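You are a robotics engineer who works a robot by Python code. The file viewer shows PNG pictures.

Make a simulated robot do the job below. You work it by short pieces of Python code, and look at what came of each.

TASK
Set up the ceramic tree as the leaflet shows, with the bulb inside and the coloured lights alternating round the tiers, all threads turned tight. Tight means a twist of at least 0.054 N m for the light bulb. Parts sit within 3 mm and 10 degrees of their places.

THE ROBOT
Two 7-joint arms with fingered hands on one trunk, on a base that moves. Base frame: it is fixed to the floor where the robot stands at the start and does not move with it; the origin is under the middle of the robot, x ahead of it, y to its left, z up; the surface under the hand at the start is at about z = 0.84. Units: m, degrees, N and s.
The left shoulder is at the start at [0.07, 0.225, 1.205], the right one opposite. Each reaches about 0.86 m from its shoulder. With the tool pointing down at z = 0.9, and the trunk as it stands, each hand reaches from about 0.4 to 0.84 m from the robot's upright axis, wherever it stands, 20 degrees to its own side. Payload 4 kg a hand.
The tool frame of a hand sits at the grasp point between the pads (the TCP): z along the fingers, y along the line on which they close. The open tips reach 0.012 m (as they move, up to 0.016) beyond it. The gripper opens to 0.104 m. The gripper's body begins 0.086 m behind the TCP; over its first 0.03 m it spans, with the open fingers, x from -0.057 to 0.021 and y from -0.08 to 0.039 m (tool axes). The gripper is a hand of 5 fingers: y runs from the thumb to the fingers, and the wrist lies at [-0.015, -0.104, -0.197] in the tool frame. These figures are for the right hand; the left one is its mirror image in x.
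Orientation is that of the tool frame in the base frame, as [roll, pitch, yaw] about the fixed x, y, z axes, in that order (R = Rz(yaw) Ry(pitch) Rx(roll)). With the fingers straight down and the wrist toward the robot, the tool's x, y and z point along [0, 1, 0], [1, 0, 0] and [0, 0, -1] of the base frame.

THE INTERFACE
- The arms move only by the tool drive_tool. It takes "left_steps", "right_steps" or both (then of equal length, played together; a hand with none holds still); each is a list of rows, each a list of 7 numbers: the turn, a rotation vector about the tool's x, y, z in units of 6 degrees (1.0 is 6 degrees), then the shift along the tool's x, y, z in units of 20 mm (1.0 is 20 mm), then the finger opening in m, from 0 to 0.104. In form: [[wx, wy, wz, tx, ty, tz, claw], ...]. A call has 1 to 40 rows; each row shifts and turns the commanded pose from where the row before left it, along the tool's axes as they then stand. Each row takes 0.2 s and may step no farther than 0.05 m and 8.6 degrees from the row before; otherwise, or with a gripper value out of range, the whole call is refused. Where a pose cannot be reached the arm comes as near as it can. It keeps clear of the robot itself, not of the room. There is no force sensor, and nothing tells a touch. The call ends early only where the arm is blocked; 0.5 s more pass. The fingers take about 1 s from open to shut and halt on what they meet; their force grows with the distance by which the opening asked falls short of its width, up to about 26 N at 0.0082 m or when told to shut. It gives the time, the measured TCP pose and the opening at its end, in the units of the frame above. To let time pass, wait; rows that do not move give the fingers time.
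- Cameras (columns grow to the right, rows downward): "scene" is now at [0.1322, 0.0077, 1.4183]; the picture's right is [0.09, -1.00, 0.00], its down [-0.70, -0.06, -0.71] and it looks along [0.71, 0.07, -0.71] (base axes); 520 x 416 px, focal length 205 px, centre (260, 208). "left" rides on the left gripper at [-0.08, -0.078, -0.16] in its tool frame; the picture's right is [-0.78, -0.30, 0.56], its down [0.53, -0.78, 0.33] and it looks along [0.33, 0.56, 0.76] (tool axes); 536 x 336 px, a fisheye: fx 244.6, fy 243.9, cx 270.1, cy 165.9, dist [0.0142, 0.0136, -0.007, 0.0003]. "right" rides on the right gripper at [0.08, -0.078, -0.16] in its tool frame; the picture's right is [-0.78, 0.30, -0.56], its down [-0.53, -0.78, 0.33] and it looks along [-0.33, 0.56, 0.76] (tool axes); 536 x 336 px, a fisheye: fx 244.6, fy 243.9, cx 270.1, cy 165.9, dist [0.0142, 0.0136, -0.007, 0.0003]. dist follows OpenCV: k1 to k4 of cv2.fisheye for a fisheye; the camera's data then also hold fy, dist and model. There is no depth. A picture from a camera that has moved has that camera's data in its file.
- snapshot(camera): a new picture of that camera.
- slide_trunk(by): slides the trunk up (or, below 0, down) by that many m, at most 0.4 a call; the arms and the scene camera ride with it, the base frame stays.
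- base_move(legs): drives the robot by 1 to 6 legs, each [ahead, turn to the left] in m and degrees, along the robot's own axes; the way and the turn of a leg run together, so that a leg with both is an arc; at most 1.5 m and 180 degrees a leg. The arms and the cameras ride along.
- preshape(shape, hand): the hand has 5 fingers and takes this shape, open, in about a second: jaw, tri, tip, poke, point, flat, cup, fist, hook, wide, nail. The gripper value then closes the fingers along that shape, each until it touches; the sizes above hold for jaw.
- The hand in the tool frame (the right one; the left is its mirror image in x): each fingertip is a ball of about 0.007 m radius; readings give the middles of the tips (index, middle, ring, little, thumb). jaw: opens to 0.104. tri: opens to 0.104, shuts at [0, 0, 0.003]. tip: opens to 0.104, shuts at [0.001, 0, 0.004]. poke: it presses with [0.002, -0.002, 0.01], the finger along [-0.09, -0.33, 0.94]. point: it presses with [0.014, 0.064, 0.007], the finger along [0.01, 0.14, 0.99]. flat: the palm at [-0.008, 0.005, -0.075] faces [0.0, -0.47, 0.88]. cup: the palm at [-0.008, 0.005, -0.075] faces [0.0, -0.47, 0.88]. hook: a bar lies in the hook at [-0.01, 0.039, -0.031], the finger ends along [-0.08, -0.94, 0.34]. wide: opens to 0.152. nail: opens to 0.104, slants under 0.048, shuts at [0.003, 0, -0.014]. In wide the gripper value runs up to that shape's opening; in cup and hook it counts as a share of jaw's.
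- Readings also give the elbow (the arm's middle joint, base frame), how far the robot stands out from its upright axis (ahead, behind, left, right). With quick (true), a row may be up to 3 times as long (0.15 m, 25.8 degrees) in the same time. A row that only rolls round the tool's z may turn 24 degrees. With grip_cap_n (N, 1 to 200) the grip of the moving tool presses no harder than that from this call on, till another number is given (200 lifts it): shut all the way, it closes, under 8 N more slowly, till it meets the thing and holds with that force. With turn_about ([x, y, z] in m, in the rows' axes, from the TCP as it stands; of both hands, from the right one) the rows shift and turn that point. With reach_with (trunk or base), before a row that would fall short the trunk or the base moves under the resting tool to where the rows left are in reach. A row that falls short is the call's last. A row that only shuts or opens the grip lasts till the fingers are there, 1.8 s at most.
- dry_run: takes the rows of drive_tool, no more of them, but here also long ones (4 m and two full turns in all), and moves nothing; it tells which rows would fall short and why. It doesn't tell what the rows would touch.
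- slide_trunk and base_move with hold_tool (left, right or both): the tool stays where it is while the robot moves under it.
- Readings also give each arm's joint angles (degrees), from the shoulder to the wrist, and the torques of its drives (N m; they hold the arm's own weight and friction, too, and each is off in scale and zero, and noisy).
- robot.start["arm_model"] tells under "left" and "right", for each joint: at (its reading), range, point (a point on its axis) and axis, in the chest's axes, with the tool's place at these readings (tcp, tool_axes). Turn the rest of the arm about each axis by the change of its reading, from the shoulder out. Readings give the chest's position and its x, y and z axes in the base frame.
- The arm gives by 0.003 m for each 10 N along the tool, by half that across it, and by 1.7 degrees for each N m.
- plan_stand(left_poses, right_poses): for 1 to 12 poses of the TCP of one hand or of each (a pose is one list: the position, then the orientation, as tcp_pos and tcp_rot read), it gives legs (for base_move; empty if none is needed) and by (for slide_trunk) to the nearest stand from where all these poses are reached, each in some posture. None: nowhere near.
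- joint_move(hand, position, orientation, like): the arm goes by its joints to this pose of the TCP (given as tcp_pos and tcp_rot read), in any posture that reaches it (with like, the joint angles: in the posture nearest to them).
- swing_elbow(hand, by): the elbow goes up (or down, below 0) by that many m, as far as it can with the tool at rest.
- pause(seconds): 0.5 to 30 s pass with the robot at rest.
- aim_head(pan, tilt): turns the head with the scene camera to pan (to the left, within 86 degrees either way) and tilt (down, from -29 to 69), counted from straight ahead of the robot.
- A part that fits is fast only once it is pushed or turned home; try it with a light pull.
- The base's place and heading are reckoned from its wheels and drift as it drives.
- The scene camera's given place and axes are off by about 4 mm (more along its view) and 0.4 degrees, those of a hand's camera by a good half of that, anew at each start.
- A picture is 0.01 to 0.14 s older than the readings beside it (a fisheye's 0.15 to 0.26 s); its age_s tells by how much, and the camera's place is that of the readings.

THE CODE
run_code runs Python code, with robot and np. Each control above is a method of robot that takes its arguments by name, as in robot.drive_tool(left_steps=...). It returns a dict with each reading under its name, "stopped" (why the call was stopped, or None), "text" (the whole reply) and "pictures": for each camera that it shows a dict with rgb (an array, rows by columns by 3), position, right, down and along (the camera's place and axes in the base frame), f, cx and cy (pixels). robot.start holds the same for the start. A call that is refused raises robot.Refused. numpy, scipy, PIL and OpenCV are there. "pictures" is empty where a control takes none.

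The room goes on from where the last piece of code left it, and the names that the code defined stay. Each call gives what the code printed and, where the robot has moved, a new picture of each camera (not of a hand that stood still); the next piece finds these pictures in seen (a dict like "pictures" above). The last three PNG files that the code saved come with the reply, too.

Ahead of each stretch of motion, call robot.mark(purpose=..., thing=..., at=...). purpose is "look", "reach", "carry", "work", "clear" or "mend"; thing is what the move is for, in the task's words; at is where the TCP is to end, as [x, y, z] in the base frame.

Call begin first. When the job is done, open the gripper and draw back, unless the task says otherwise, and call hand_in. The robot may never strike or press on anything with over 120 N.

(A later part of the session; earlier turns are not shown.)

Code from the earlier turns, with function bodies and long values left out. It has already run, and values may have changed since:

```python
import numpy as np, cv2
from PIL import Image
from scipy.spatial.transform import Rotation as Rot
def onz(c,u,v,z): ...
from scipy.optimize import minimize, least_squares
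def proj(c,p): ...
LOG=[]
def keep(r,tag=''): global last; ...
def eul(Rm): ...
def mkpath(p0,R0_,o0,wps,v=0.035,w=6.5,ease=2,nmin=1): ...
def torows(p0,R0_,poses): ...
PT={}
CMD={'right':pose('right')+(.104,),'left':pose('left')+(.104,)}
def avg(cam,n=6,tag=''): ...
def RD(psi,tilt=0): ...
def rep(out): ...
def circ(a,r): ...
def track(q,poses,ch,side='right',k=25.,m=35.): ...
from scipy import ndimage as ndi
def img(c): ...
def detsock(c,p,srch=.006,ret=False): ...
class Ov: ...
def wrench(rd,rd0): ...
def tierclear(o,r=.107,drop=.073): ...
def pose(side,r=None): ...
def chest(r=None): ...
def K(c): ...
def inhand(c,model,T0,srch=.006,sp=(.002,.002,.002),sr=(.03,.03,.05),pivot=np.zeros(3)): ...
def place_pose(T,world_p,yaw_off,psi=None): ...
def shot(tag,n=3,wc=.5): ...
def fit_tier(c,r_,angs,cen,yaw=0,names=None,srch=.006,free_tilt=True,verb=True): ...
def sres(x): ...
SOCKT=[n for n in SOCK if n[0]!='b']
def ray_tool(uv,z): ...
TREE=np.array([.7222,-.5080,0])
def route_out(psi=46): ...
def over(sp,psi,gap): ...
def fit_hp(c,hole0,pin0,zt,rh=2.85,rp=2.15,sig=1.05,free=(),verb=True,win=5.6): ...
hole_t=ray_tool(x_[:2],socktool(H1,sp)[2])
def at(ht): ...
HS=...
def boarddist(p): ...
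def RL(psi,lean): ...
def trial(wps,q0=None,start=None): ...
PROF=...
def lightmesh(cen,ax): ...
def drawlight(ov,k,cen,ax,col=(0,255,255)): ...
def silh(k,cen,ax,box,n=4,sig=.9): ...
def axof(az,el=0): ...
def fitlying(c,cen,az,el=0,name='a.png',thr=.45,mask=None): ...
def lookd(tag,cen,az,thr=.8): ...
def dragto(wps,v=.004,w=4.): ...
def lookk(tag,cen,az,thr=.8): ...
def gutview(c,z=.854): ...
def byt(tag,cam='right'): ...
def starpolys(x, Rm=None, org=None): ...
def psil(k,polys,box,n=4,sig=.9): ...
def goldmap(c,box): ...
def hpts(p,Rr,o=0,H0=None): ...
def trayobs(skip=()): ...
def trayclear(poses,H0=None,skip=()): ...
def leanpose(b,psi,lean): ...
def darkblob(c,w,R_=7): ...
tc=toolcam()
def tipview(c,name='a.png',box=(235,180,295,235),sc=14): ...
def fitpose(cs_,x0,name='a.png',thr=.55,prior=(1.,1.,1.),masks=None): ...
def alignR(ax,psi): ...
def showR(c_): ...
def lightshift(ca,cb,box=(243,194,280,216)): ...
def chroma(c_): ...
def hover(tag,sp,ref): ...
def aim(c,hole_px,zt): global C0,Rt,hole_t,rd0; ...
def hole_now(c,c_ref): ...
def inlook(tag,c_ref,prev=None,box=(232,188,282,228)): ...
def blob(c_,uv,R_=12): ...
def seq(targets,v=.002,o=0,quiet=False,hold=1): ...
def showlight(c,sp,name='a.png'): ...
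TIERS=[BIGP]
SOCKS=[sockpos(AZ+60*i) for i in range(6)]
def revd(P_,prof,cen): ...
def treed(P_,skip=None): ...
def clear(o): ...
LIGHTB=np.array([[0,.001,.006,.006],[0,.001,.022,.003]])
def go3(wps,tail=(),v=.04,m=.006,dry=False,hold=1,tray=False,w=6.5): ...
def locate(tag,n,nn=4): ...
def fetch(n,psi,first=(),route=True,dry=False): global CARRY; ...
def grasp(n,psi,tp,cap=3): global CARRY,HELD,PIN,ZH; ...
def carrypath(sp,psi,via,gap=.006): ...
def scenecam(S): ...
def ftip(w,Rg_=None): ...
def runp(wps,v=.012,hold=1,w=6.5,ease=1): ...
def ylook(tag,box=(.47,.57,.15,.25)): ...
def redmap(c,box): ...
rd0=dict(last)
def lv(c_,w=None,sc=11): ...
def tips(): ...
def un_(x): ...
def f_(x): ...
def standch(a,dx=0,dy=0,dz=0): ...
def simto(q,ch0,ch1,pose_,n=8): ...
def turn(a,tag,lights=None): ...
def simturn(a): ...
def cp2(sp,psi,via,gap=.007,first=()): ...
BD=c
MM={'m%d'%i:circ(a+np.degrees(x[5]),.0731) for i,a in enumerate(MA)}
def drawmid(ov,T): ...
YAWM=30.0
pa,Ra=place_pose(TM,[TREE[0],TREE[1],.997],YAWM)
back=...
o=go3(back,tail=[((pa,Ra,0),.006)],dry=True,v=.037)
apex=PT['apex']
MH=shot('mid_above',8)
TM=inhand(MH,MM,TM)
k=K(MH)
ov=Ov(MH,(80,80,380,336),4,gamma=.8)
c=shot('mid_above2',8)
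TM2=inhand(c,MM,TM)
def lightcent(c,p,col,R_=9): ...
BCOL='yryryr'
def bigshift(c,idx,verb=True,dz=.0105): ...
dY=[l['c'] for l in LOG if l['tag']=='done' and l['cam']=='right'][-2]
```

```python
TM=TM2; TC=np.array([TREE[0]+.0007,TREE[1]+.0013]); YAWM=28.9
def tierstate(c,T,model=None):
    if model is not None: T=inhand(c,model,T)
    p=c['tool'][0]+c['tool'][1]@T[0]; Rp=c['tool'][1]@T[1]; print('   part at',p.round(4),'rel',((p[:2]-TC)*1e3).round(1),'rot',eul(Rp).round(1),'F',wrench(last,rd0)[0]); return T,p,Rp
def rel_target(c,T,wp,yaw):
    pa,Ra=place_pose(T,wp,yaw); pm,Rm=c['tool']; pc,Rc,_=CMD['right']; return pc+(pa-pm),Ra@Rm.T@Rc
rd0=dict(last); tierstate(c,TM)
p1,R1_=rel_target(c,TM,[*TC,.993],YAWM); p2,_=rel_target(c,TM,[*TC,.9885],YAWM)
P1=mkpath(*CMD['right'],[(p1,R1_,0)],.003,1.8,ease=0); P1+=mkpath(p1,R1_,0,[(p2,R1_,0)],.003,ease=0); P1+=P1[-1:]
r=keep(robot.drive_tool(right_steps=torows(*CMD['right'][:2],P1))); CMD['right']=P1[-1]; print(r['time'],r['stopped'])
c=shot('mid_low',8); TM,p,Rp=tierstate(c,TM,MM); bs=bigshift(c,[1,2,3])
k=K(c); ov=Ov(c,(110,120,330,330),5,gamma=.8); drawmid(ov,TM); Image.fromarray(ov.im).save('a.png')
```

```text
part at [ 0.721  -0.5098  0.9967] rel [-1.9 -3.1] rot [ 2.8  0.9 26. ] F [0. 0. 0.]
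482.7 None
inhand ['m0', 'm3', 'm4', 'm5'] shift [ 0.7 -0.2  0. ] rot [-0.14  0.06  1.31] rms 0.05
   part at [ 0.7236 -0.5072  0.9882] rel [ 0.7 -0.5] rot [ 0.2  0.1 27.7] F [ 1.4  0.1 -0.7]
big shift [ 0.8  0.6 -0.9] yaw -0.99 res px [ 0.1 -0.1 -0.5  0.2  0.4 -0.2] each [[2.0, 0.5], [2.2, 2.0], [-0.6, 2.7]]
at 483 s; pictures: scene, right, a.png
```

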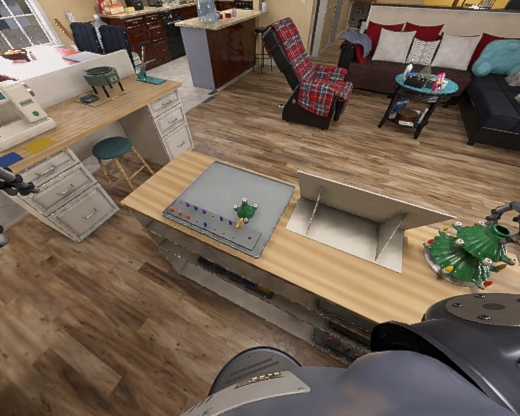

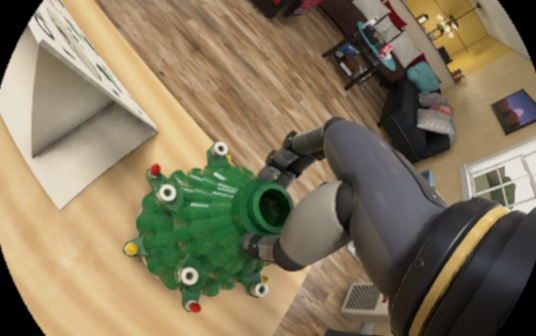

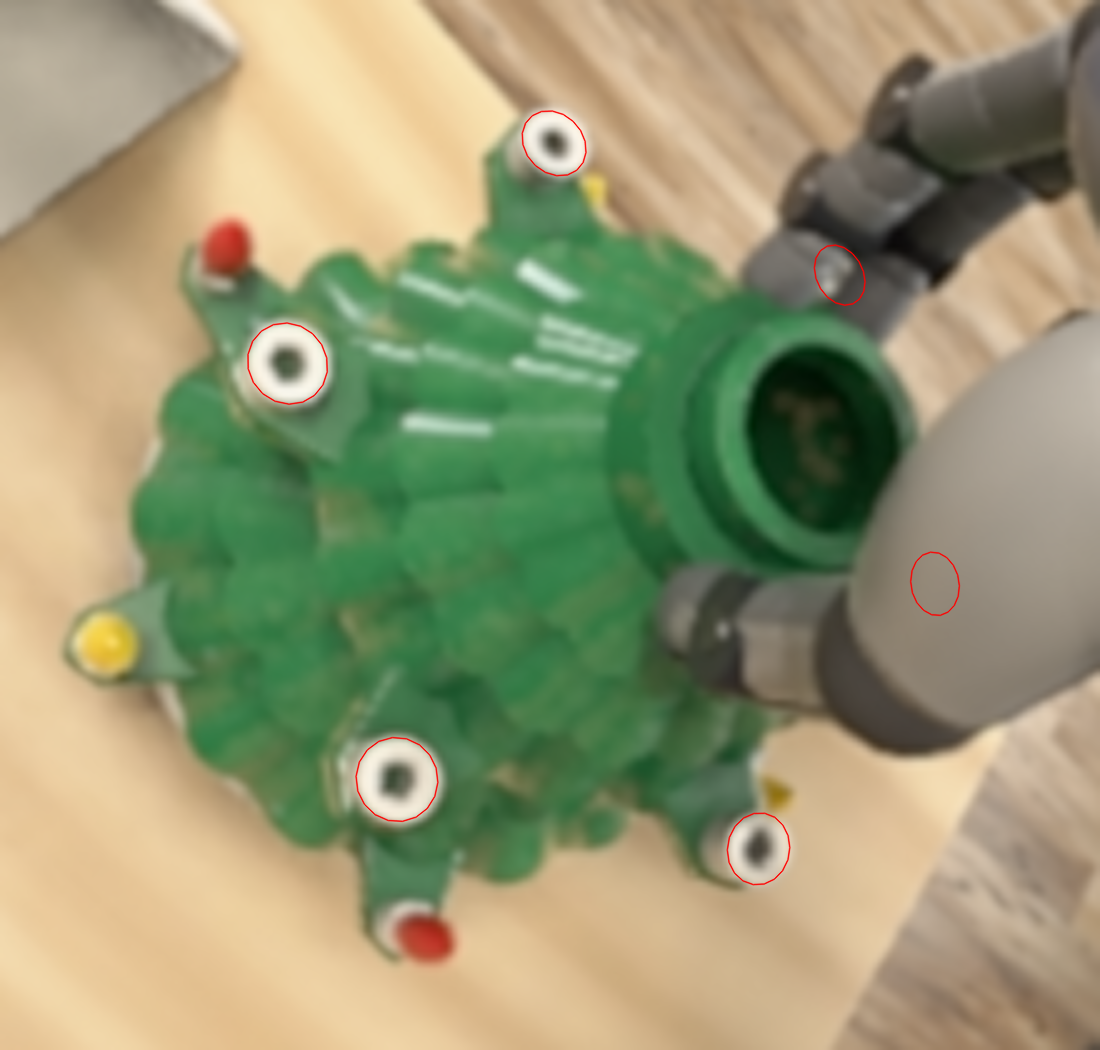

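```python
TC=np.array([TREE[0]+.0006,TREE[1]+.0004]); rd0=dict(last)
p1,R1_=rel_target(c,TM,[*TC,.9775],YAWM+.3)
P1=mkpath(*CMD['right'],[(p1,R1_,0)],.0025,1.,ease=0); P1+=P1[-1:]
r=keep(robot.drive_tool(right_steps=torows(*CMD['right'][:2],P1))); CMD['right']=P1[-1]; print(r['time'],r['stopped'],(pose('right')[0]-p1)*1e3)
c=shot('mid_down',8); TM,p,Rp=tierstate(c,TM,MM); bs=bigshift(c,[1,2,3])
k=K(c); ov=Ov(c,(110,120,330,330),5,gamma=.8); drawmid(ov,TM); Image.fromarray(ov.im).save('a.png')
```

```text
484.1 None [-1.1138  0.1779 -0.1066]
inhand ['m0', 'm3', 'm4', 'm5'] shift [ 0.2 -0.  -0.2] rot [-0.08 -0.18  0.02] rms 0.04
   part at [ 0.7224 -0.5066  0.9778] rel [-0.4  1. ] rot [-0.4  0.  29.1] F [ 0.5  0.3 -0.4]
big shift [ 0.3  1.  -1.1] yaw -1.09 res px [ 0.1 -0.1 -0.5  0.3  0.4 -0.2] each [[1.5, 0.8], [1.7, 2.5], [-1.2, 3.2]]
at 484 s; pictures: scene, right, a.png
```

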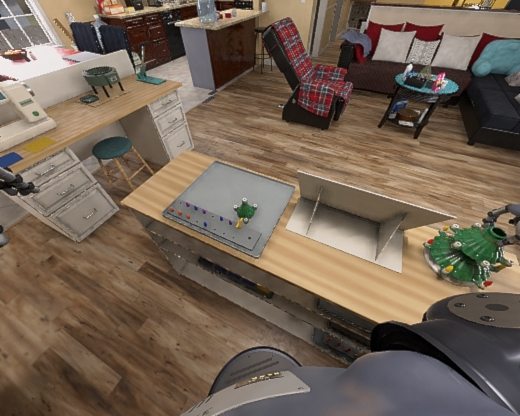

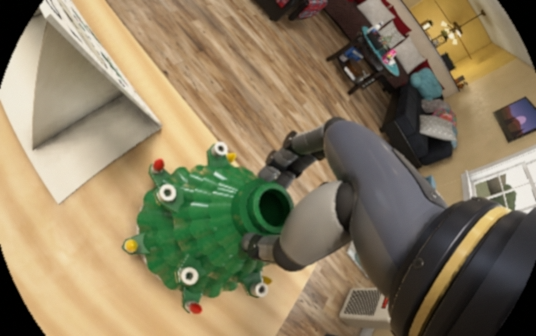

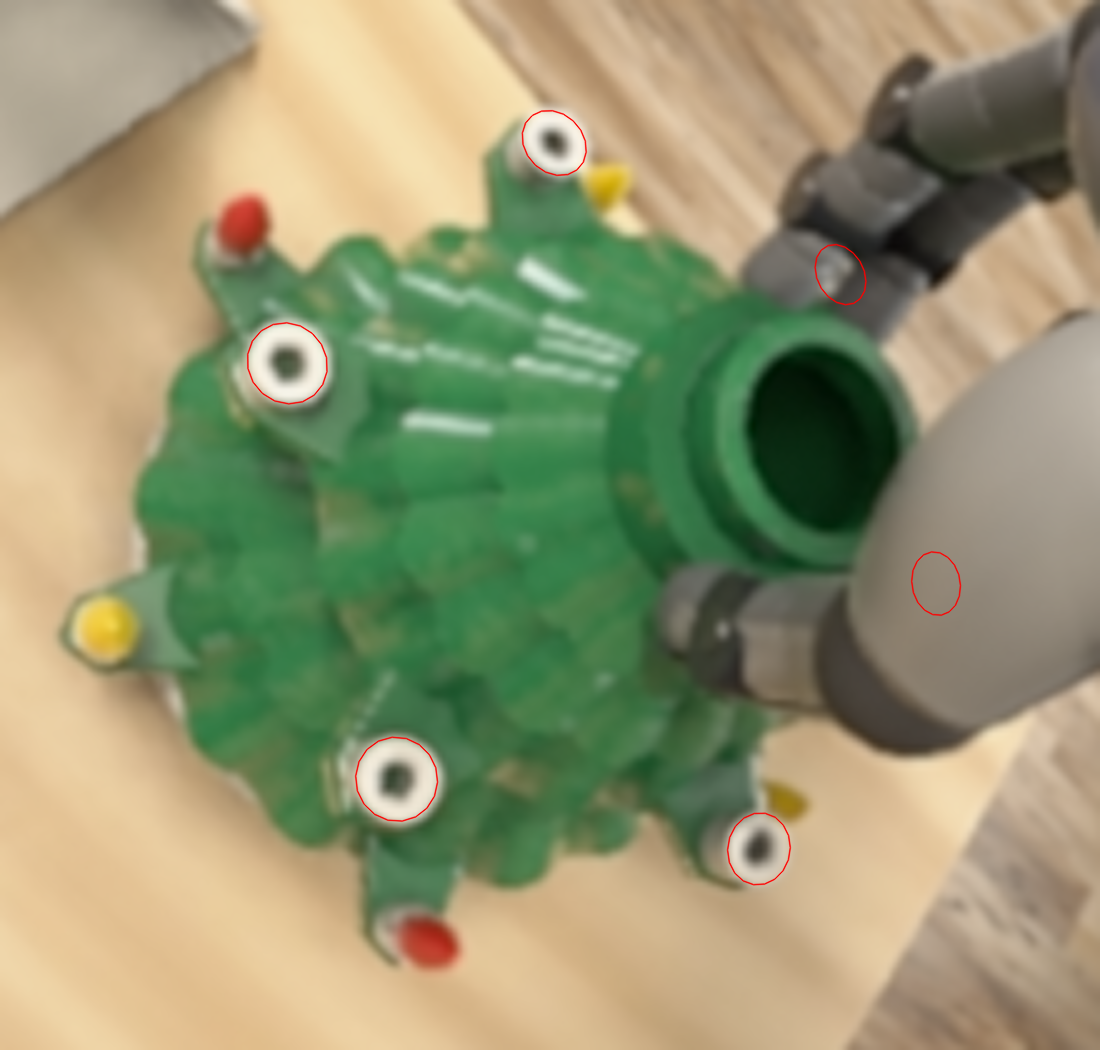

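```python
robot.mark(purpose='work',thing='middle tier',at=[float(x) for x in CMD['right'][0]+[0,0,-.007]])
seq([CMD['right'][0]+[0,0,-.007]],v=.002)
c=shot('mid_seat',8); TM,p,Rp=tierstate(c,TM,MM); bs=bigshift(c,[1,2,3])
```

```text
t 485.2  pos [ 0.722  -0.5032  1.0213] err [-0.8 -0.6  3.2]
inhand ['m0', 'm3', 'm4', 'm5'] shift [-0.   0.1 -0.3] rot [ 0.02 -0.16 -0.  ] rms 0.1
   part at [ 0.7221 -0.5073  0.9744] rel [-0.7  0.3] rot [-0.8  0.1 29.1] F [-1.1 -0.4 -6.2]
big shift [ 0.4  0.5 -1.1] yaw -1.06 res px [ 0.1 -0.2 -0.4  0.4  0.3 -0.2] each [[1.4, 0.2], [1.8, 2.0], [-1.0, 2.5]]
at 485 s; pictures: scene, right
```

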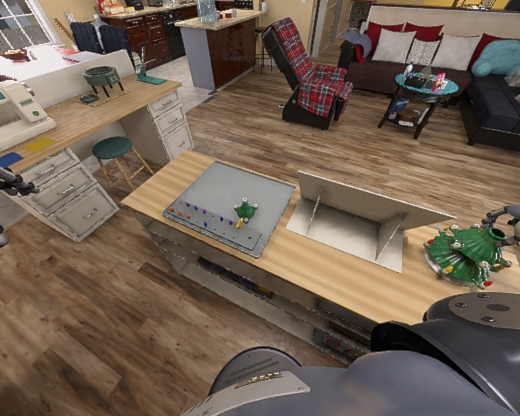

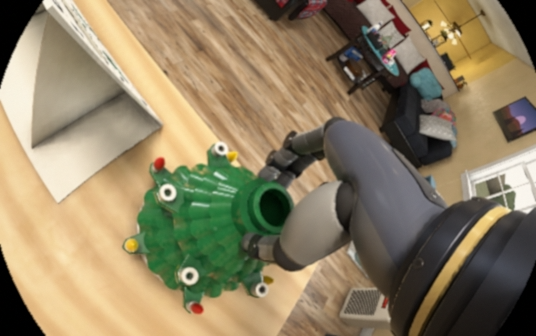

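```python
p,Rr,_=CMD['right']; robot.mark(purpose='clear',thing='middle tier',at=[float(x) for x in p+[-.01,0,.06]]); CARRY=np.zeros((0,4))
poses=[(p+[0,0,.0015],Rr,.066),(p+[0,0,.003],Rr,.066),(p+[0,0,.003],Rr,.066),(p+[0,0,.004],Rr,.066)]
poses+=mkpath(poses[-1][0],Rr,.066,[(p+[0,0,.035],Rr,.066),(p+[-.012,0,.06],RD(16),.06)],.016); poses+=poses[-1:]
r=keep(robot.drive_tool(right_steps=torows(p,Rr,poses))); CMD['right']=poses[-1]; print(r['time'],r['stopped'],pose('right')[0],r['right_opening'])
c=shot('mid_set',8); MA=[60*i for i in range(6)]; x=fit_tier(c,.0731,MA,np.r_[TC,.9744]); bs=bigshift(c,[1,2,3])
k=K(c); ov=Ov(c,(100,120,320,330),5,gamma=.8)
for a in MA: ov.hc(k,x[:3]+Rot.from_rotvec(x[3:]).as_matrix()@circ(a,.0731),.0072)
Image.fromarray(ov.im).save('a.png')
```

```text
487.7 None [ 0.7095 -0.5043  1.0793] 0.06
tier [1, 2, 3, 4] centre [ 0.7219 -0.5076  0.9745] rot [-0.16  0.39  0.11] rms 0.07
big shift [-0.   0.5 -0.7] yaw -0.85 res px [ 0.  -0.2 -0.3  0.2  0.3 -0.1] each [[1.0, 0.2], [1.1, 1.7], [-1.2, 2.2]]
at 488 s; pictures: scene, right, a.png
```

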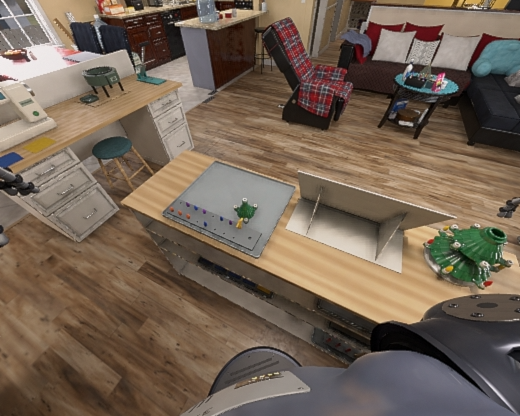

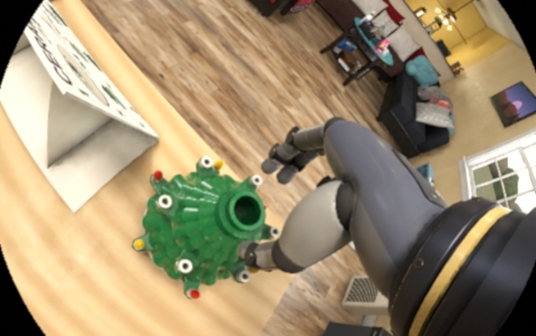

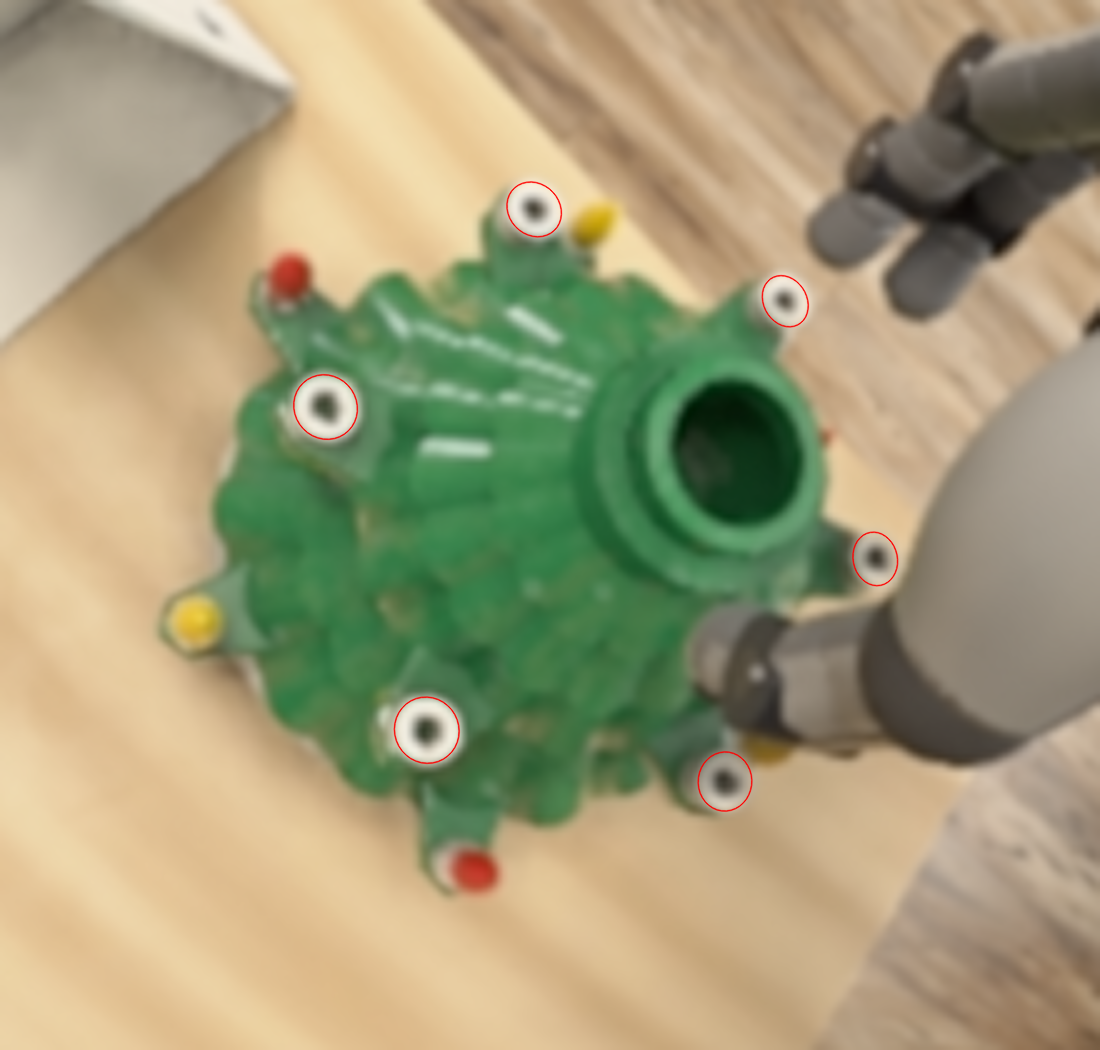

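```python
MC=np.array([.7220,-.5076]); ZM=.9745; AZM=.1
TIERS.append(np.array([[0,.956],[.062,.956],[.062,.962],[.029,1.010],[.027,1.024],[.02,1.024],[.02,1.0345],[0,1.0345]]))
MS={a:np.r_[MC,ZM]+circ(a+AZM,.0731) for a in range(0,360,60)}; SOCKS+=list(MS.values()); SOCKT[:]=[s_ for s_ in SOCKT if s_[0]!='m']
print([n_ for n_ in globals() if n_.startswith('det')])
PIN=np.array([.0003,.0008]); ZH=.005; CARRY=np.zeros((0,4))
q0=np.array([50,110,-110,100,0,10,100.]); qs=track(last['right_joint angles'],mkpath(*CMD['right'],[([.6,-.49,1.06],RD(30),0)],.04),chest(),k=0)[-1]['q']
for a,s_ in MS.items():
    SKIP=s_; print('socket',a,s_.round(3))
    for ps in range(-60,121,15):
        pa,Ra=over(s_,ps,-.0085); o=track(qs,mkpath(np.array([.6,-.49,1.06]),RD(30),0,[(pa+[0,0,.07],Ra,0),(pa,Ra,0)],.04),chest(),k=0); cl=clear(o[-1])
        if max(x['err'] for x in o)<.002 and min(cl.values())>.004: print('   ',ps,{k:round(v*1e3) for k,v in cl.items() if k!='up'},o[-1]['q'].round().tolist())
```

```text
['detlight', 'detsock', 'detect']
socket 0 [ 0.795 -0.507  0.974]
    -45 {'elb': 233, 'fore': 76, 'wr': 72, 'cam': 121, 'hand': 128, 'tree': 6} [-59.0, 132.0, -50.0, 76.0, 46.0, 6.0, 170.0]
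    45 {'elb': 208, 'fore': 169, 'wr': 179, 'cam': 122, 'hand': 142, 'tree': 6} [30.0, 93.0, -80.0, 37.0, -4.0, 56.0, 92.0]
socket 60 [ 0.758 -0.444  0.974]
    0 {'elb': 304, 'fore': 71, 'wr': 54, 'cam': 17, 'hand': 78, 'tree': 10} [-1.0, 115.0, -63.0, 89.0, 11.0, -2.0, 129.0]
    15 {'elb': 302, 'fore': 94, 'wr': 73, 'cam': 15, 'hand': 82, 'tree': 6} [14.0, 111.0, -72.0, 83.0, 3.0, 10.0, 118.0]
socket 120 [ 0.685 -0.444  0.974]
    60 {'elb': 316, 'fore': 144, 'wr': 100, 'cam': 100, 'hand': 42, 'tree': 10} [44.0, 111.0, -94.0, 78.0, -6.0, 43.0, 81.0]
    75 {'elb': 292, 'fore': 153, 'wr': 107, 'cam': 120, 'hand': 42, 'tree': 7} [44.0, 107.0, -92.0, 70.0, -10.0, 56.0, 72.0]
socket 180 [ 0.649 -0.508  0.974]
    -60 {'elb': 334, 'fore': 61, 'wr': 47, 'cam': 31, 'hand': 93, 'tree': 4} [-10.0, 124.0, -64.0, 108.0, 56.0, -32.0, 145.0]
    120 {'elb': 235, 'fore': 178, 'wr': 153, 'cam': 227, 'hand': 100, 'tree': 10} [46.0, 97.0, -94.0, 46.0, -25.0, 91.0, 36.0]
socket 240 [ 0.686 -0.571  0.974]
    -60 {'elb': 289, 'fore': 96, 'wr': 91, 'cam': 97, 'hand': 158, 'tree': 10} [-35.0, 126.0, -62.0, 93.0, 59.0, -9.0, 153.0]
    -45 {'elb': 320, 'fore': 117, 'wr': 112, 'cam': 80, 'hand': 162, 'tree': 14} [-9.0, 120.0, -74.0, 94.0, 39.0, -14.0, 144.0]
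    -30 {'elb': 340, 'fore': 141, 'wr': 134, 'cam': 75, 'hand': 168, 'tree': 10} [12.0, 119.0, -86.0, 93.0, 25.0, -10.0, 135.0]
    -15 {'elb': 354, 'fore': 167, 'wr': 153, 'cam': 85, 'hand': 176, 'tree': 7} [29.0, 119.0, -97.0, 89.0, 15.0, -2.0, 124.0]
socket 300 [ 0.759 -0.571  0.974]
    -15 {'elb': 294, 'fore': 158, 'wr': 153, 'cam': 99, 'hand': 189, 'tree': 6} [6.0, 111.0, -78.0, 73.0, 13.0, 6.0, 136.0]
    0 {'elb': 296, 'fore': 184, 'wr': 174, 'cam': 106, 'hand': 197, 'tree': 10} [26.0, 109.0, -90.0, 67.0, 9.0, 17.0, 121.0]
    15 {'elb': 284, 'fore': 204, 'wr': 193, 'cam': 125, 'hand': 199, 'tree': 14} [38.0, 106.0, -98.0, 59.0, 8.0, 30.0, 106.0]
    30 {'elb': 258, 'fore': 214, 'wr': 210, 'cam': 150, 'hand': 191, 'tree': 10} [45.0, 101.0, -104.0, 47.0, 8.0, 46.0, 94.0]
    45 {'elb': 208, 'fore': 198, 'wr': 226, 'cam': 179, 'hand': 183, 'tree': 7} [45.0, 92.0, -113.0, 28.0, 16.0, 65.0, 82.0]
at 488 s; pictures: none, as the robot has not moved
```

```python
print((HS*1e3).round().astype(int).tolist())
def handgap(s_,ps,o=.019,dz=-.0085,prof=None):
    pa,Ra=over(s_,ps,dz); P_,r_=hpts(pa,Ra,o); D=np.min([revd(P_,pr,np.array(TREE)) for pr in (prof or TIERS)],0)-r_; return D
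s_=MS[0]
for rel in range(-180,180,10):
    D=handgap(s_,rel); D0=handgap(s_,rel,.008); i=np.argsort(D)[:3]; print(rel,[(int(j),round(D[j]*1e3)) for j in i],'closed',round(D0.min()*1e3))
```

```text
[[9, 9, 4, 7], [10, 20, -4, 8], [12, 31, -22, 9], [12, 30, -45, 10], [12, 28, -70, 12], [-9, 8, 4, 7], [-9, 20, -4, 8], [-8, 33, -22, 9], [-8, 31, -45, 10], [-8, 28, -72, 12], [-28, 18, -22, 10], [-27, -2, -40, 9], [-28, 25, -50, 10], [-28, 25, -74, 12], [-46, 12, -34, 10], [-41, -4, -48, 9], [-46, 18, -80, 12], [0, -12, 3, 7], [0, -22, -11, 9], [0, -30, -30, 11], [0, -37, -52, 14], [3, -35, -90, 19], [5, 0, -110, 20], [-38, 0, -110, 20], [4, -35, -130, 24], [-34, -35, -130, 24]]
-180 [(7, 0), (1, 0), (6, 0)] closed 3
-170 [(7, -2), (6, -1), (1, 2)] closed 1
-160 [(6, -2), (7, -1), (5, 4)] closed 1
-150 [(6, -2), (7, 1), (5, 3)] closed 2
-140 [(6, 0), (5, 3), (10, 3)] closed 3
-130 [(14, 0), (10, 1), (6, 2)] closed 0
-120 [(14, -6), (10, 0), (5, 4)] closed -6
-110 [(14, -10), (10, 1), (5, 6)] closed -10
-100 [(14, -10), (10, 3), (15, 7)] closed -10
-90 [(14, -8), (15, 4), (10, 7)] closed -8
-80 [(14, -2), (15, 3), (11, 11)] closed -2
-70 [(14, 5), (15, 5), (11, 12)] closed 5
-60 [(15, 9), (17, 10), (14, 13)] closed 9
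-50 [(17, 8), (18, 11), (15, 14)] closed 10
-40 [(17, 6), (18, 7), (19, 13)] closed 9
-30 [(17, 4), (18, 4), (19, 8)] closed 7
-20 [(18, 2), (17, 2), (19, 4)] closed 5
-10 [(18, 0), (19, 1), (17, 2)] closed 4
0 [(18, 0), (19, 0), (17, 1)] closed 3
10 [(18, 0), (19, 1), (17, 2)] closed 4
20 [(18, 2), (17, 3), (19, 4)] closed 5
30 [(17, 4), (18, 4), (19, 8)] closed 7
40 [(17, 6), (18, 8), (19, 13)] closed 9
50 [(17, 8), (18, 11), (19, 18)] closed 10
60 [(17, 11), (18, 15), (0, 17)] closed 12
70 [(17, 13), (0, 15), (18, 19)] closed 12
80 [(0, 12), (17, 16), (1, 19)] closed 11
90 [(0, 10), (1, 15), (17, 18)] closed 9
100 [(0, 8), (1, 12), (17, 21)] closed 8
110 [(0, 6), (1, 8), (2, 16)] closed 7
120 [(0, 4), (1, 5), (2, 11)] closed 6
130 [(1, 2), (0, 3), (2, 7)] closed 4
140 [(1, 0), (0, 3), (2, 3)] closed 2
150 [(1, -2), (2, 0), (0, 3)] closed 2
160 [(1, -2), (2, -1), (0, 3)] closed 2
170 [(1, -2), (2, 0), (6, 2)] closed 3
at 488 s; pictures: none, as the robot has not moved
```

```python
MPS={0:50,60:4,120:62,180:122,240:-30,300:15}
VIA={0:[([.575,-.47,1.025],RD(44),0),([.68,-.51,1.082],RD(46),0),([.775,-.508,1.075],RD(49),0)],
     60:[([.575,-.465,1.03],RD(34),0),([.66,-.475,1.085],RD(18),0),([.745,-.452,1.075],RD(6),0)],
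     120:[([.565,-.44,1.015],RD(52),0),([.645,-.452,1.05],RD(60),0)],
     180:[([.555,-.44,1.01],RD(70),0),([.605,-.495,1.045],RD(108),0)],
     240:[([.56,-.48,1.015],RD(25),0),([.625,-.575,1.05],RD(-15),0)],
     300:[([.57,-.48,1.02],RD(30),0),([.66,-.585,1.06],RD(18),0),([.735,-.585,1.055],RD(15),0)]}
def simpath(q,start,wps,tail=(),ch=None,v=.04):
    P_=mkpath(*start,[(np.array(a,float),b,c_) for a,b,c_ in wps],v)
    for tgt,vv in tail: P_+=mkpath(*P_[-1],[tgt],vv,ease=0)
    return track(q,P_,ch or chest(),k=0),P_
o,P_=simpath(last['right_joint angles'],CMD['right'],[([.585,-.47,1.04],RD(32),.03)]+route_out()+[([.505,.28,.93],RD(50),.022)]); print(rep(o)); qn=o[-1]['q']; st_=P_[-1]
CARRY=LIGHTB
for a in MPS:
    SKIP=MS[a]; wps,tail=cp2(MS[a],MPS[a],VIA[a],first=[([.505,.22,.96],RD(48),0)]); o,P_=simpath(qn,st_,wps,tail+[((over(MS[a],MPS[a],-.0085)+(0,)),.008)]); print(a,len(P_),rep(o),o[-1]['q'].round().tolist(),[round(1e3*clear(x)['tree']) for x in o][-14:])
CARRY=np.zeros((0,4)); SKIP=None
```

```text
elb 41 fore 61 wr 92 cam 123 hand 68 tree 27 | err 0 27:58 19:136 -108:-72 81:137 -7:29 -71:21 58:112 step 8
0 35 elb 41 fore 61 wr 96 cam 131 hand 68 tree 8 | err 0 32:58 21:136 -109:-71 30:139 -23:29 -75:64 59:102 step 15 [46.0, 89.0, -93.0, 30.0, -6.0, 63.0, 89.0] [62, 50, 36, 22, 21, 35, 28, 26, 24, 23, 20, 16, 12, 8]
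60 34 elb 41 fore 61 wr 59 cam 15 hand 69 tree 9 | err 0 3:58 21:137 -109:-66 83:139 -20:29 -75:19 59:139 step 11 [4.0, 114.0, -66.0, 87.0, -4.0, 1.0, 138.0] [74, 70, 57, 40, 33, 41, 31, 29, 27, 24, 21, 18, 14, 9]
120 31 elb 41 fore 61 wr 96 cam 103 hand 41 tree 10 | err 0 32:60 21:134 -109:-71 77:139 -23:29 -75:49 59:99 step 10 [60.0, 112.0, -101.0, 77.0, -20.0, 46.0, 88.0] [120, 105, 86, 77, 59, 46, 35, 30, 28, 25, 22, 19, 14, 10]
180 35 elb 41 fore 61 wr 94 cam 186 hand 63 tree 10 | err 0 32:64 21:132 -108:-71 45:139 -38:29 -75:97 37:99 step 14 [63.0, 97.0, -106.0, 45.0, -32.0, 93.0, 37.0] [86, 83, 80, 76, 68, 53, 36, 30, 28, 25, 22, 18, 14, 10]
240 36 elb 41 fore 61 wr 96 cam 75 hand 70 tree 10 | err 0 6:58 21:139 -110:-71 83:139 -19:29 -75:12 59:143 step 10 [10.0, 119.0, -85.0, 93.0, 19.0, -10.0, 142.0] [64, 70, 73, 70, 62, 47, 35, 31, 28, 25, 22, 19, 14, 10]
300 35 elb 41 fore 61 wr 96 cam 125 hand 70 tree 10 | err 0 32:58 21:137 -109:-71 59:139 -19:29 -75:33 59:119 step 9 [50.0, 107.0, -104.0, 59.0, -6.0, 30.0, 114.0] [58, 62, 60, 52, 41, 43, 37, 31, 28, 25, 22, 19, 14, 10]
at 488 s; pictures: none, as the robot has not moved
```

```python
n='K5'; psi=49; c,tp,e=fetch(n,psi,first=[([.585,-.47,1.04],RD(32),.03)])
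```

```text
28 rows every row is in reach | elb 41 fore 61 wr 92 cam 123 hand 67 tree 27 | err 0 27:58 14:136 -108:-72 71:137 -7:28 -73:21 58:112 step 10
   nearest thing 24 mm (8, (np.int64(17), np.int64(15))) lowest knuckle 0.8855 cam [0.393 0.295 1.056]
t 493.4  pos [0.5054 0.3012 0.8997] err [-0.2  0.2  3.2] open 0.02 q [57.1, 14.6, -75.6, 71.6, 27.1, -62.4, 58.8]
pnp n 10 d mm [-0.3 -0.9 -0.9] deg [-0.01  0.02  0.12] rms px 0.29
   K5 in tool [-0.5  1.5 29.9]
at 493 s; pictures: scene, right
```

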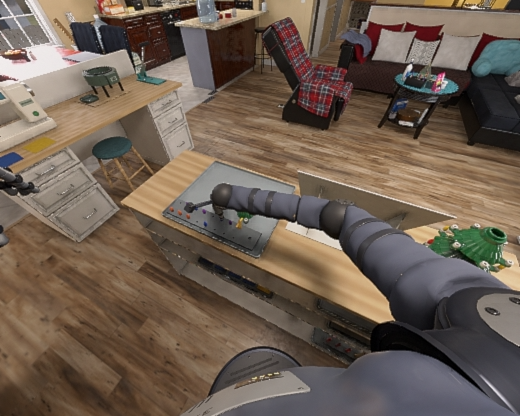

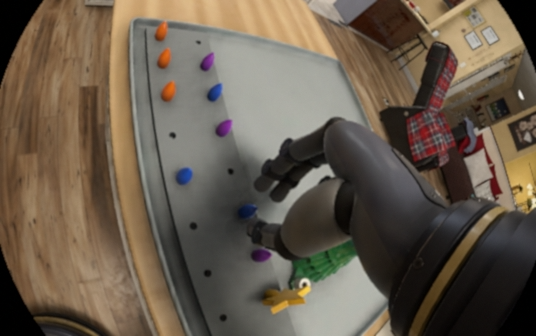

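```python
a=120; sp=MS[a]; DEST=sp+[0,0,.016]; c2=grasp(n,psi,tp,cap=7)
```

```text
6 rows every row is in reach | elb 82 fore 102 wr 174 cam 299 hand 213 tree 200 | err 0 55:57 13:14 -76:-76 67:71 26:27 -62:-59 59:59 step 1
t 494.7  pos [0.5061 0.3023 0.8713] err [ 0.5  1.3 -1.2] open 0.02 q [55.1, 13.2, -76.0, 67.7, 25.1, -59.2, 59.2]
pnp n 7 d mm [-1.  -1.6  1.1] deg [-0.04  0.    0.35] rms px 0.24
   K5 in tool [-0.7  1.8  4.5]
t 495.8 open 0.0048 tips [[9.2, 7.5, 4.2], [-8.0, 8.7, 4.1], [0.9, -10.9, 3.0]] 
pnp n 7 d mm [-0.6 -0.4 -0.1] deg [ 0.01 -0.01 -0.02] rms px 0.12
   K5 in tool [-1.1  0.6  3.4]
t 497.4 stopped None pos [0.5061 0.3007 0.9063] err mm [ 0.5 -0.3 -0.2] deg [ 0.1 -0.1 -0.4] open 0.0048 q [57.9, 15.0, -75.9, 72.7, 27.6, -63.6, 59.5]
   tips [[8.4, 6.4, 4.1], [-8.0, 8.7, 4.1], [0.9, -10.9, 3.0]] held [-0.9  1.2] 3.9
at 497 s; pictures: scene, right, a.png
```

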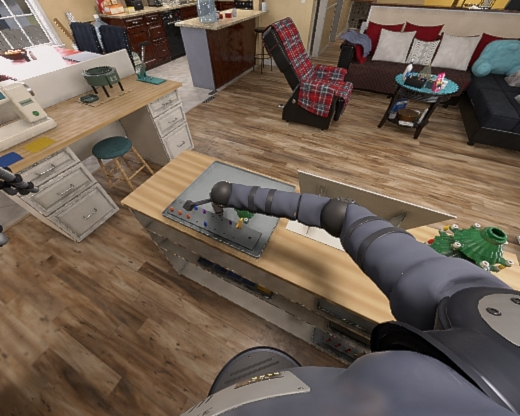

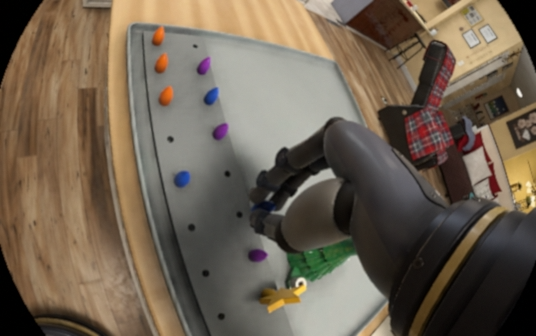

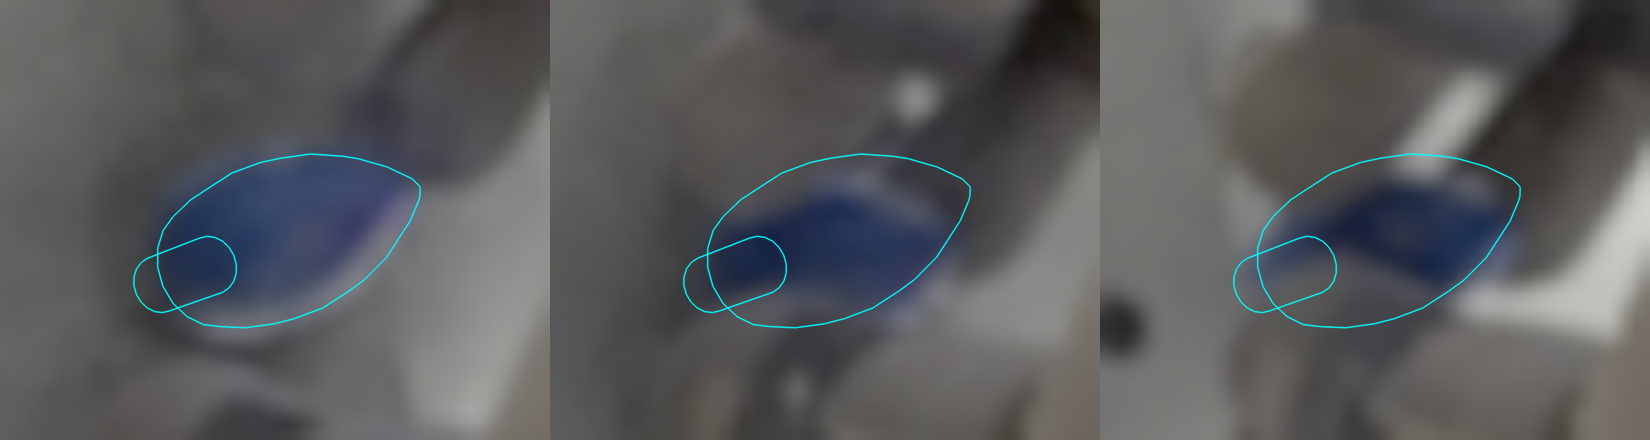

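```python
SKIP=sp; PIN=np.array([0,.001]); ZH=.004
r=go3(*cp2(sp,MPS[a],VIA[a],gap=.007,first=[([.502,.24,.955],RD(48),0)]),v=.036)
H0,st=hover('h_'+n,sp,c2); print(last['right_opening'],(np.array(last['right_fingertips'])[[0,1,4]]*1e3).round(1).tolist())
```

```text
33 rows every row is in reach | elb 40 fore 60 wr 96 cam 108 hand 42 tree 18 | err 0 34:59 16:134 -108:-72 75:139 -20:30 -75:49 59:95 step 9
t 504.1  pos [ 0.683  -0.4464  1.0047] err [-1.8 -1.1 -0.3] open 0.0049 q [52.3, 113.1, -96.2, 78.0, -15.6, 46.4, 86.4]
plate [-1.6  0.4  0. ] 0.97 gap 6.4 pred hole px [250.4 211. ] pin px [250.9 210.1]
0.0049 [[7.7, 5.3, 2.9], [-8.0, 8.7, 4.1], [0.1, -12.5, 2.3]]
at 504 s; pictures: scene, right, a.png
```

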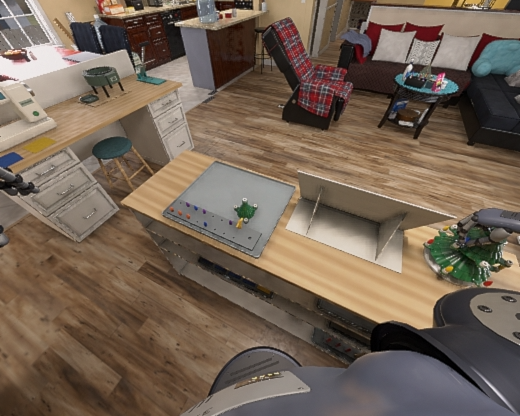

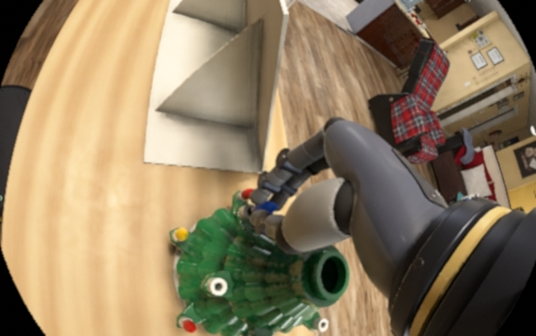

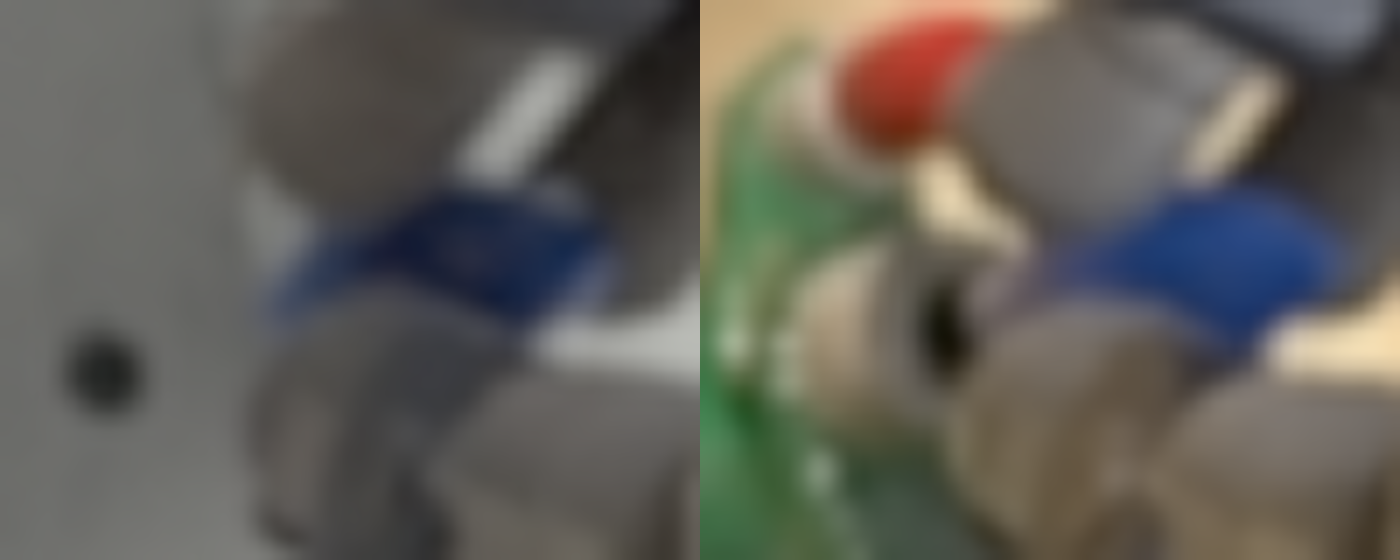

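```python
H0=shot('h2_'+n,12); zt=st[2]
x1=fit_hp(H0,np.array([250.2,211.3]),np.array([253.8,210.2]),zt,rh=3,rp=2.3,sig=.95,win=5)
box=(240,196,284,224); ov=Ov(H0,box,20,gamma=.6); h=ray_tool(x1[:2],zt); ov.hc(tc,h,.003); ov.hc(tc,h,.0072)
def lightfit(tip,pin,g,z0):
    def f_(x):
        cen,ax=un_(x); s=(.004-cen[2])/ax[2]; gg=cen+s*ax
        return np.r_[(proj(tc,cen+ax*PROF[-1,0])-tip)/1.0,(proj(tc,cen+ax*PROF[0,0])-pin)/.7,(gg[:2]*1e3-g)/1.,(x[2]-z0)/1.]
    s=least_squares(f_,[0,0,z0,0,0]); cen,ax=un_(s.x); print('light',s.x.round(2),s.fun.round(1),'tilt',np.degrees(np.arccos(-ax[2])).round(1),'pin end',((cen+ax*PROF[0,0])*1e3).round(1)); return cen,ax
def circum():
    T_=np.array(last['right_fingertips'])[[0,1,4]][:,:2]*1e3; A_=2*(T_[1:]-T_[0]); return np.linalg.solve(A_,(T_[1:]**2).sum(1)-(T_[0]**2).sum())
print(circum()); cen,ax=lightfit([277.8,207],[253.6,210],circum(),5.); drawlight(ov,tc,cen,ax)
Image.fromarray(np.hstack([Ov(H0,box,20,gamma=.6).im,ov.im])).save('a.png'); print(h*1e3)
```

```text
hole [249.94 210.84] pin [252.25 209.19] r [3.   2.3  0.95] rms 4.8
[-1.9085 -1.12  ]
light [-2.55 -0.43  4.39 -0.05 -0.12] [-0.4  0.1 -0.3  0.1 -0.7  0.6 -0.6] tilt 7.3 pin end [-1.6  1.6 22. ]
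[-2.1315  2.7762 29.8652]
at 504 s; pictures: a.png
```

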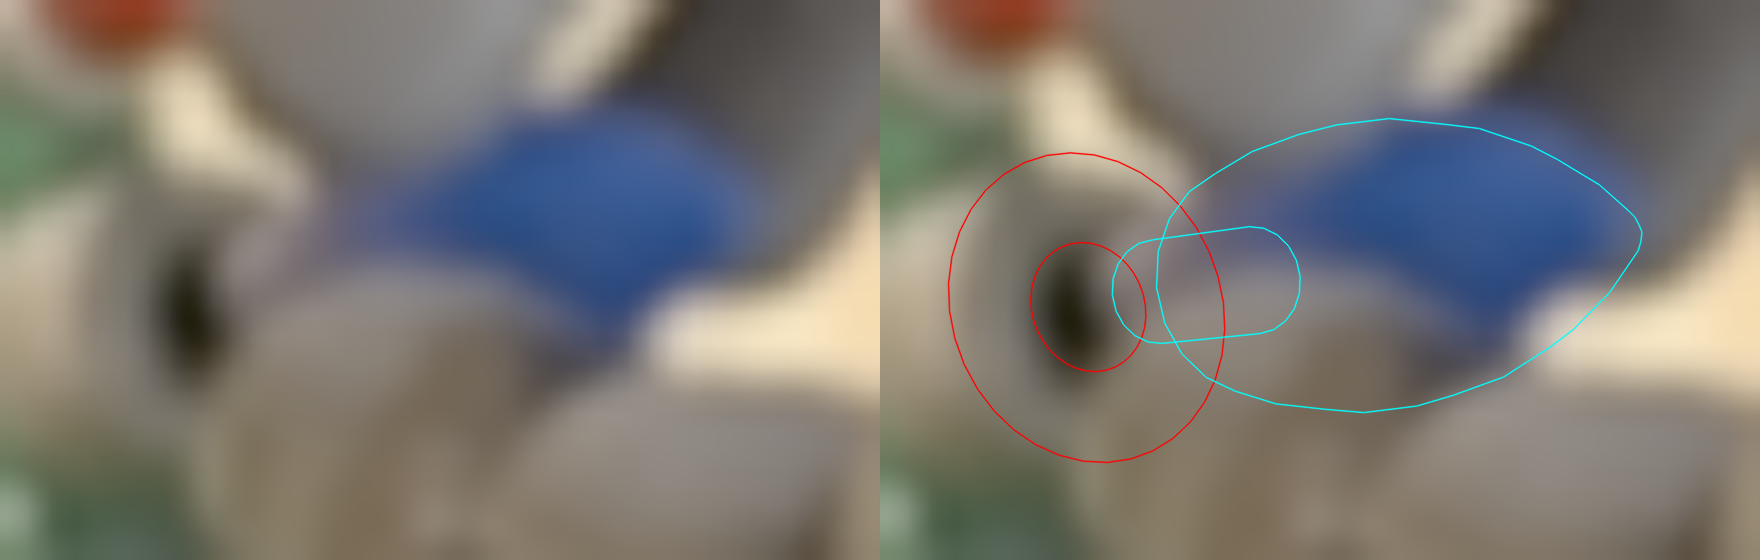

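```python
aim(H0,np.array([250.0,211.1]),zt); pinpx=np.array([253.0,209.5]); zp=.0227; print(hole_t*1e3,ray_tool(pinpx,zp)*1e3)
seq([at(ray_tool(pinpx,zp+.0025)),at(ray_tool(pinpx,zp-.0015))]); c=inlook('in_'+n,H0); print(lightshift(H0,c))
def midfit(c,names=None): return fit_tier(c,.0731,[AZM+60*i for i in range(6)],np.r_[MC,ZM],names=names)
```

```text
[-2.2816  2.5875 29.8652] [-1.3556  2.2249 22.7   ]
t 505.7  pos [ 0.6837 -0.4454  0.9956] err [-3.  -0.3 -0.7]
hole in tool [-1.7  1.8 21.5] F [ 0.1  0.1 -1.1] open 0.0035
(array([-0.68, -0.93]), np.float32(6.2), 0.942)
at 506 s; pictures: scene, right, a.png
```

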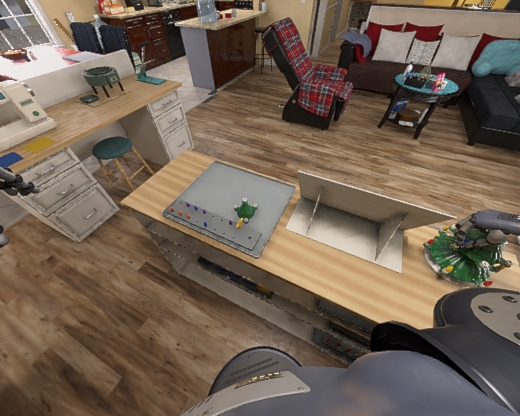

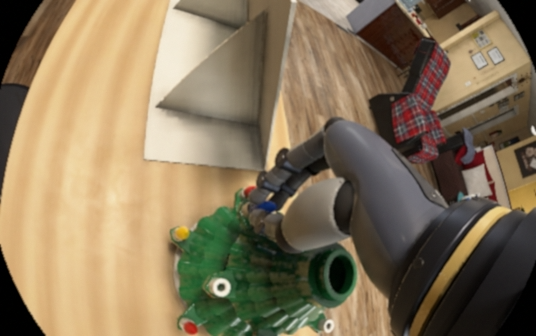

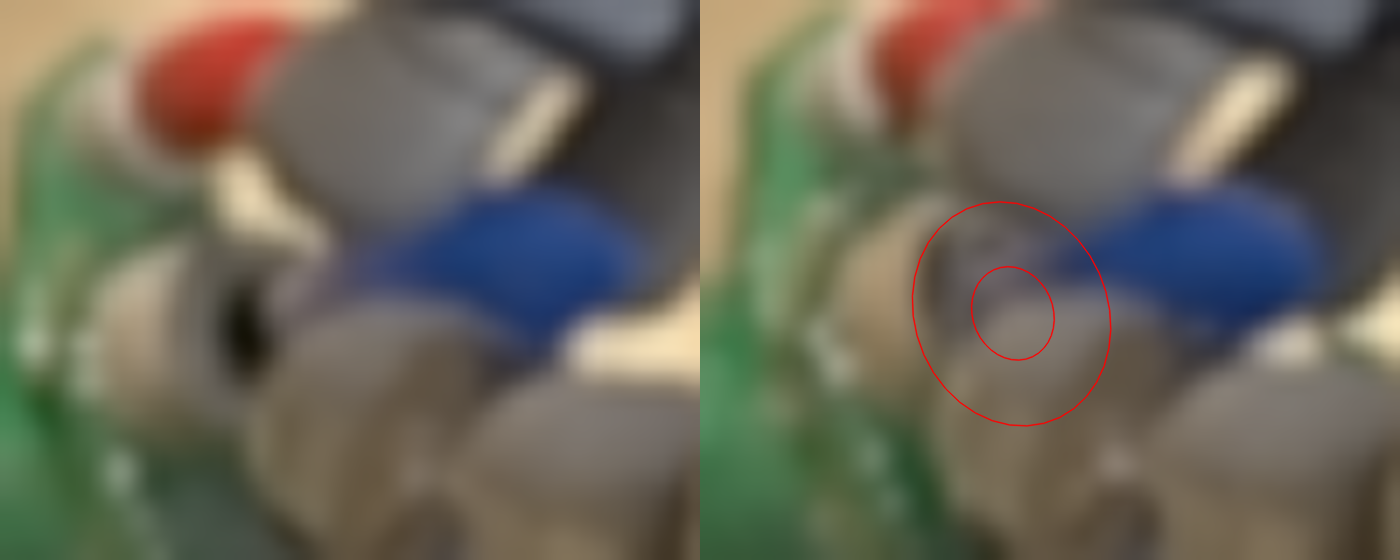

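```python
c=shot('in2_'+n,14); print((np.array(last['right_fingertips'])[[0,1,4]]*1e3).round(1).tolist(),circum(),last['right_opening'])
box=(240,196,284,224)
Image.fromarray(np.vstack([np.hstack([Ov(c_,box,20,gamma=.6).im for c_ in pr]) for pr in ((c2,H0),(byt('in_'+n),c))])).save('a.png')
for c_ in (H0,c):
    k=K(c_)
    for a_ in (180,300,0,60,240):
        q=detsock(k,MS[a_],.005) if 0<proj(k,MS[a_])[1]<333 else None
        if q is not None: print(a_,(q-proj(k,MS[a_])).round(2),end='; ')
    print()
```

```text
[[8.7, 5.4, 3.3], [-8.0, 8.7, 4.1], [-0.3, -11.0, 2.7]] [-1.0293  0.0698] 0.0035
180 [1.04 0.1 ]; 300 [ 0.3  -0.08]; 
180 [ 0.98 -0.86]; 300 [ 0.73 -0.76];
at 506 s; pictures: a.png
```

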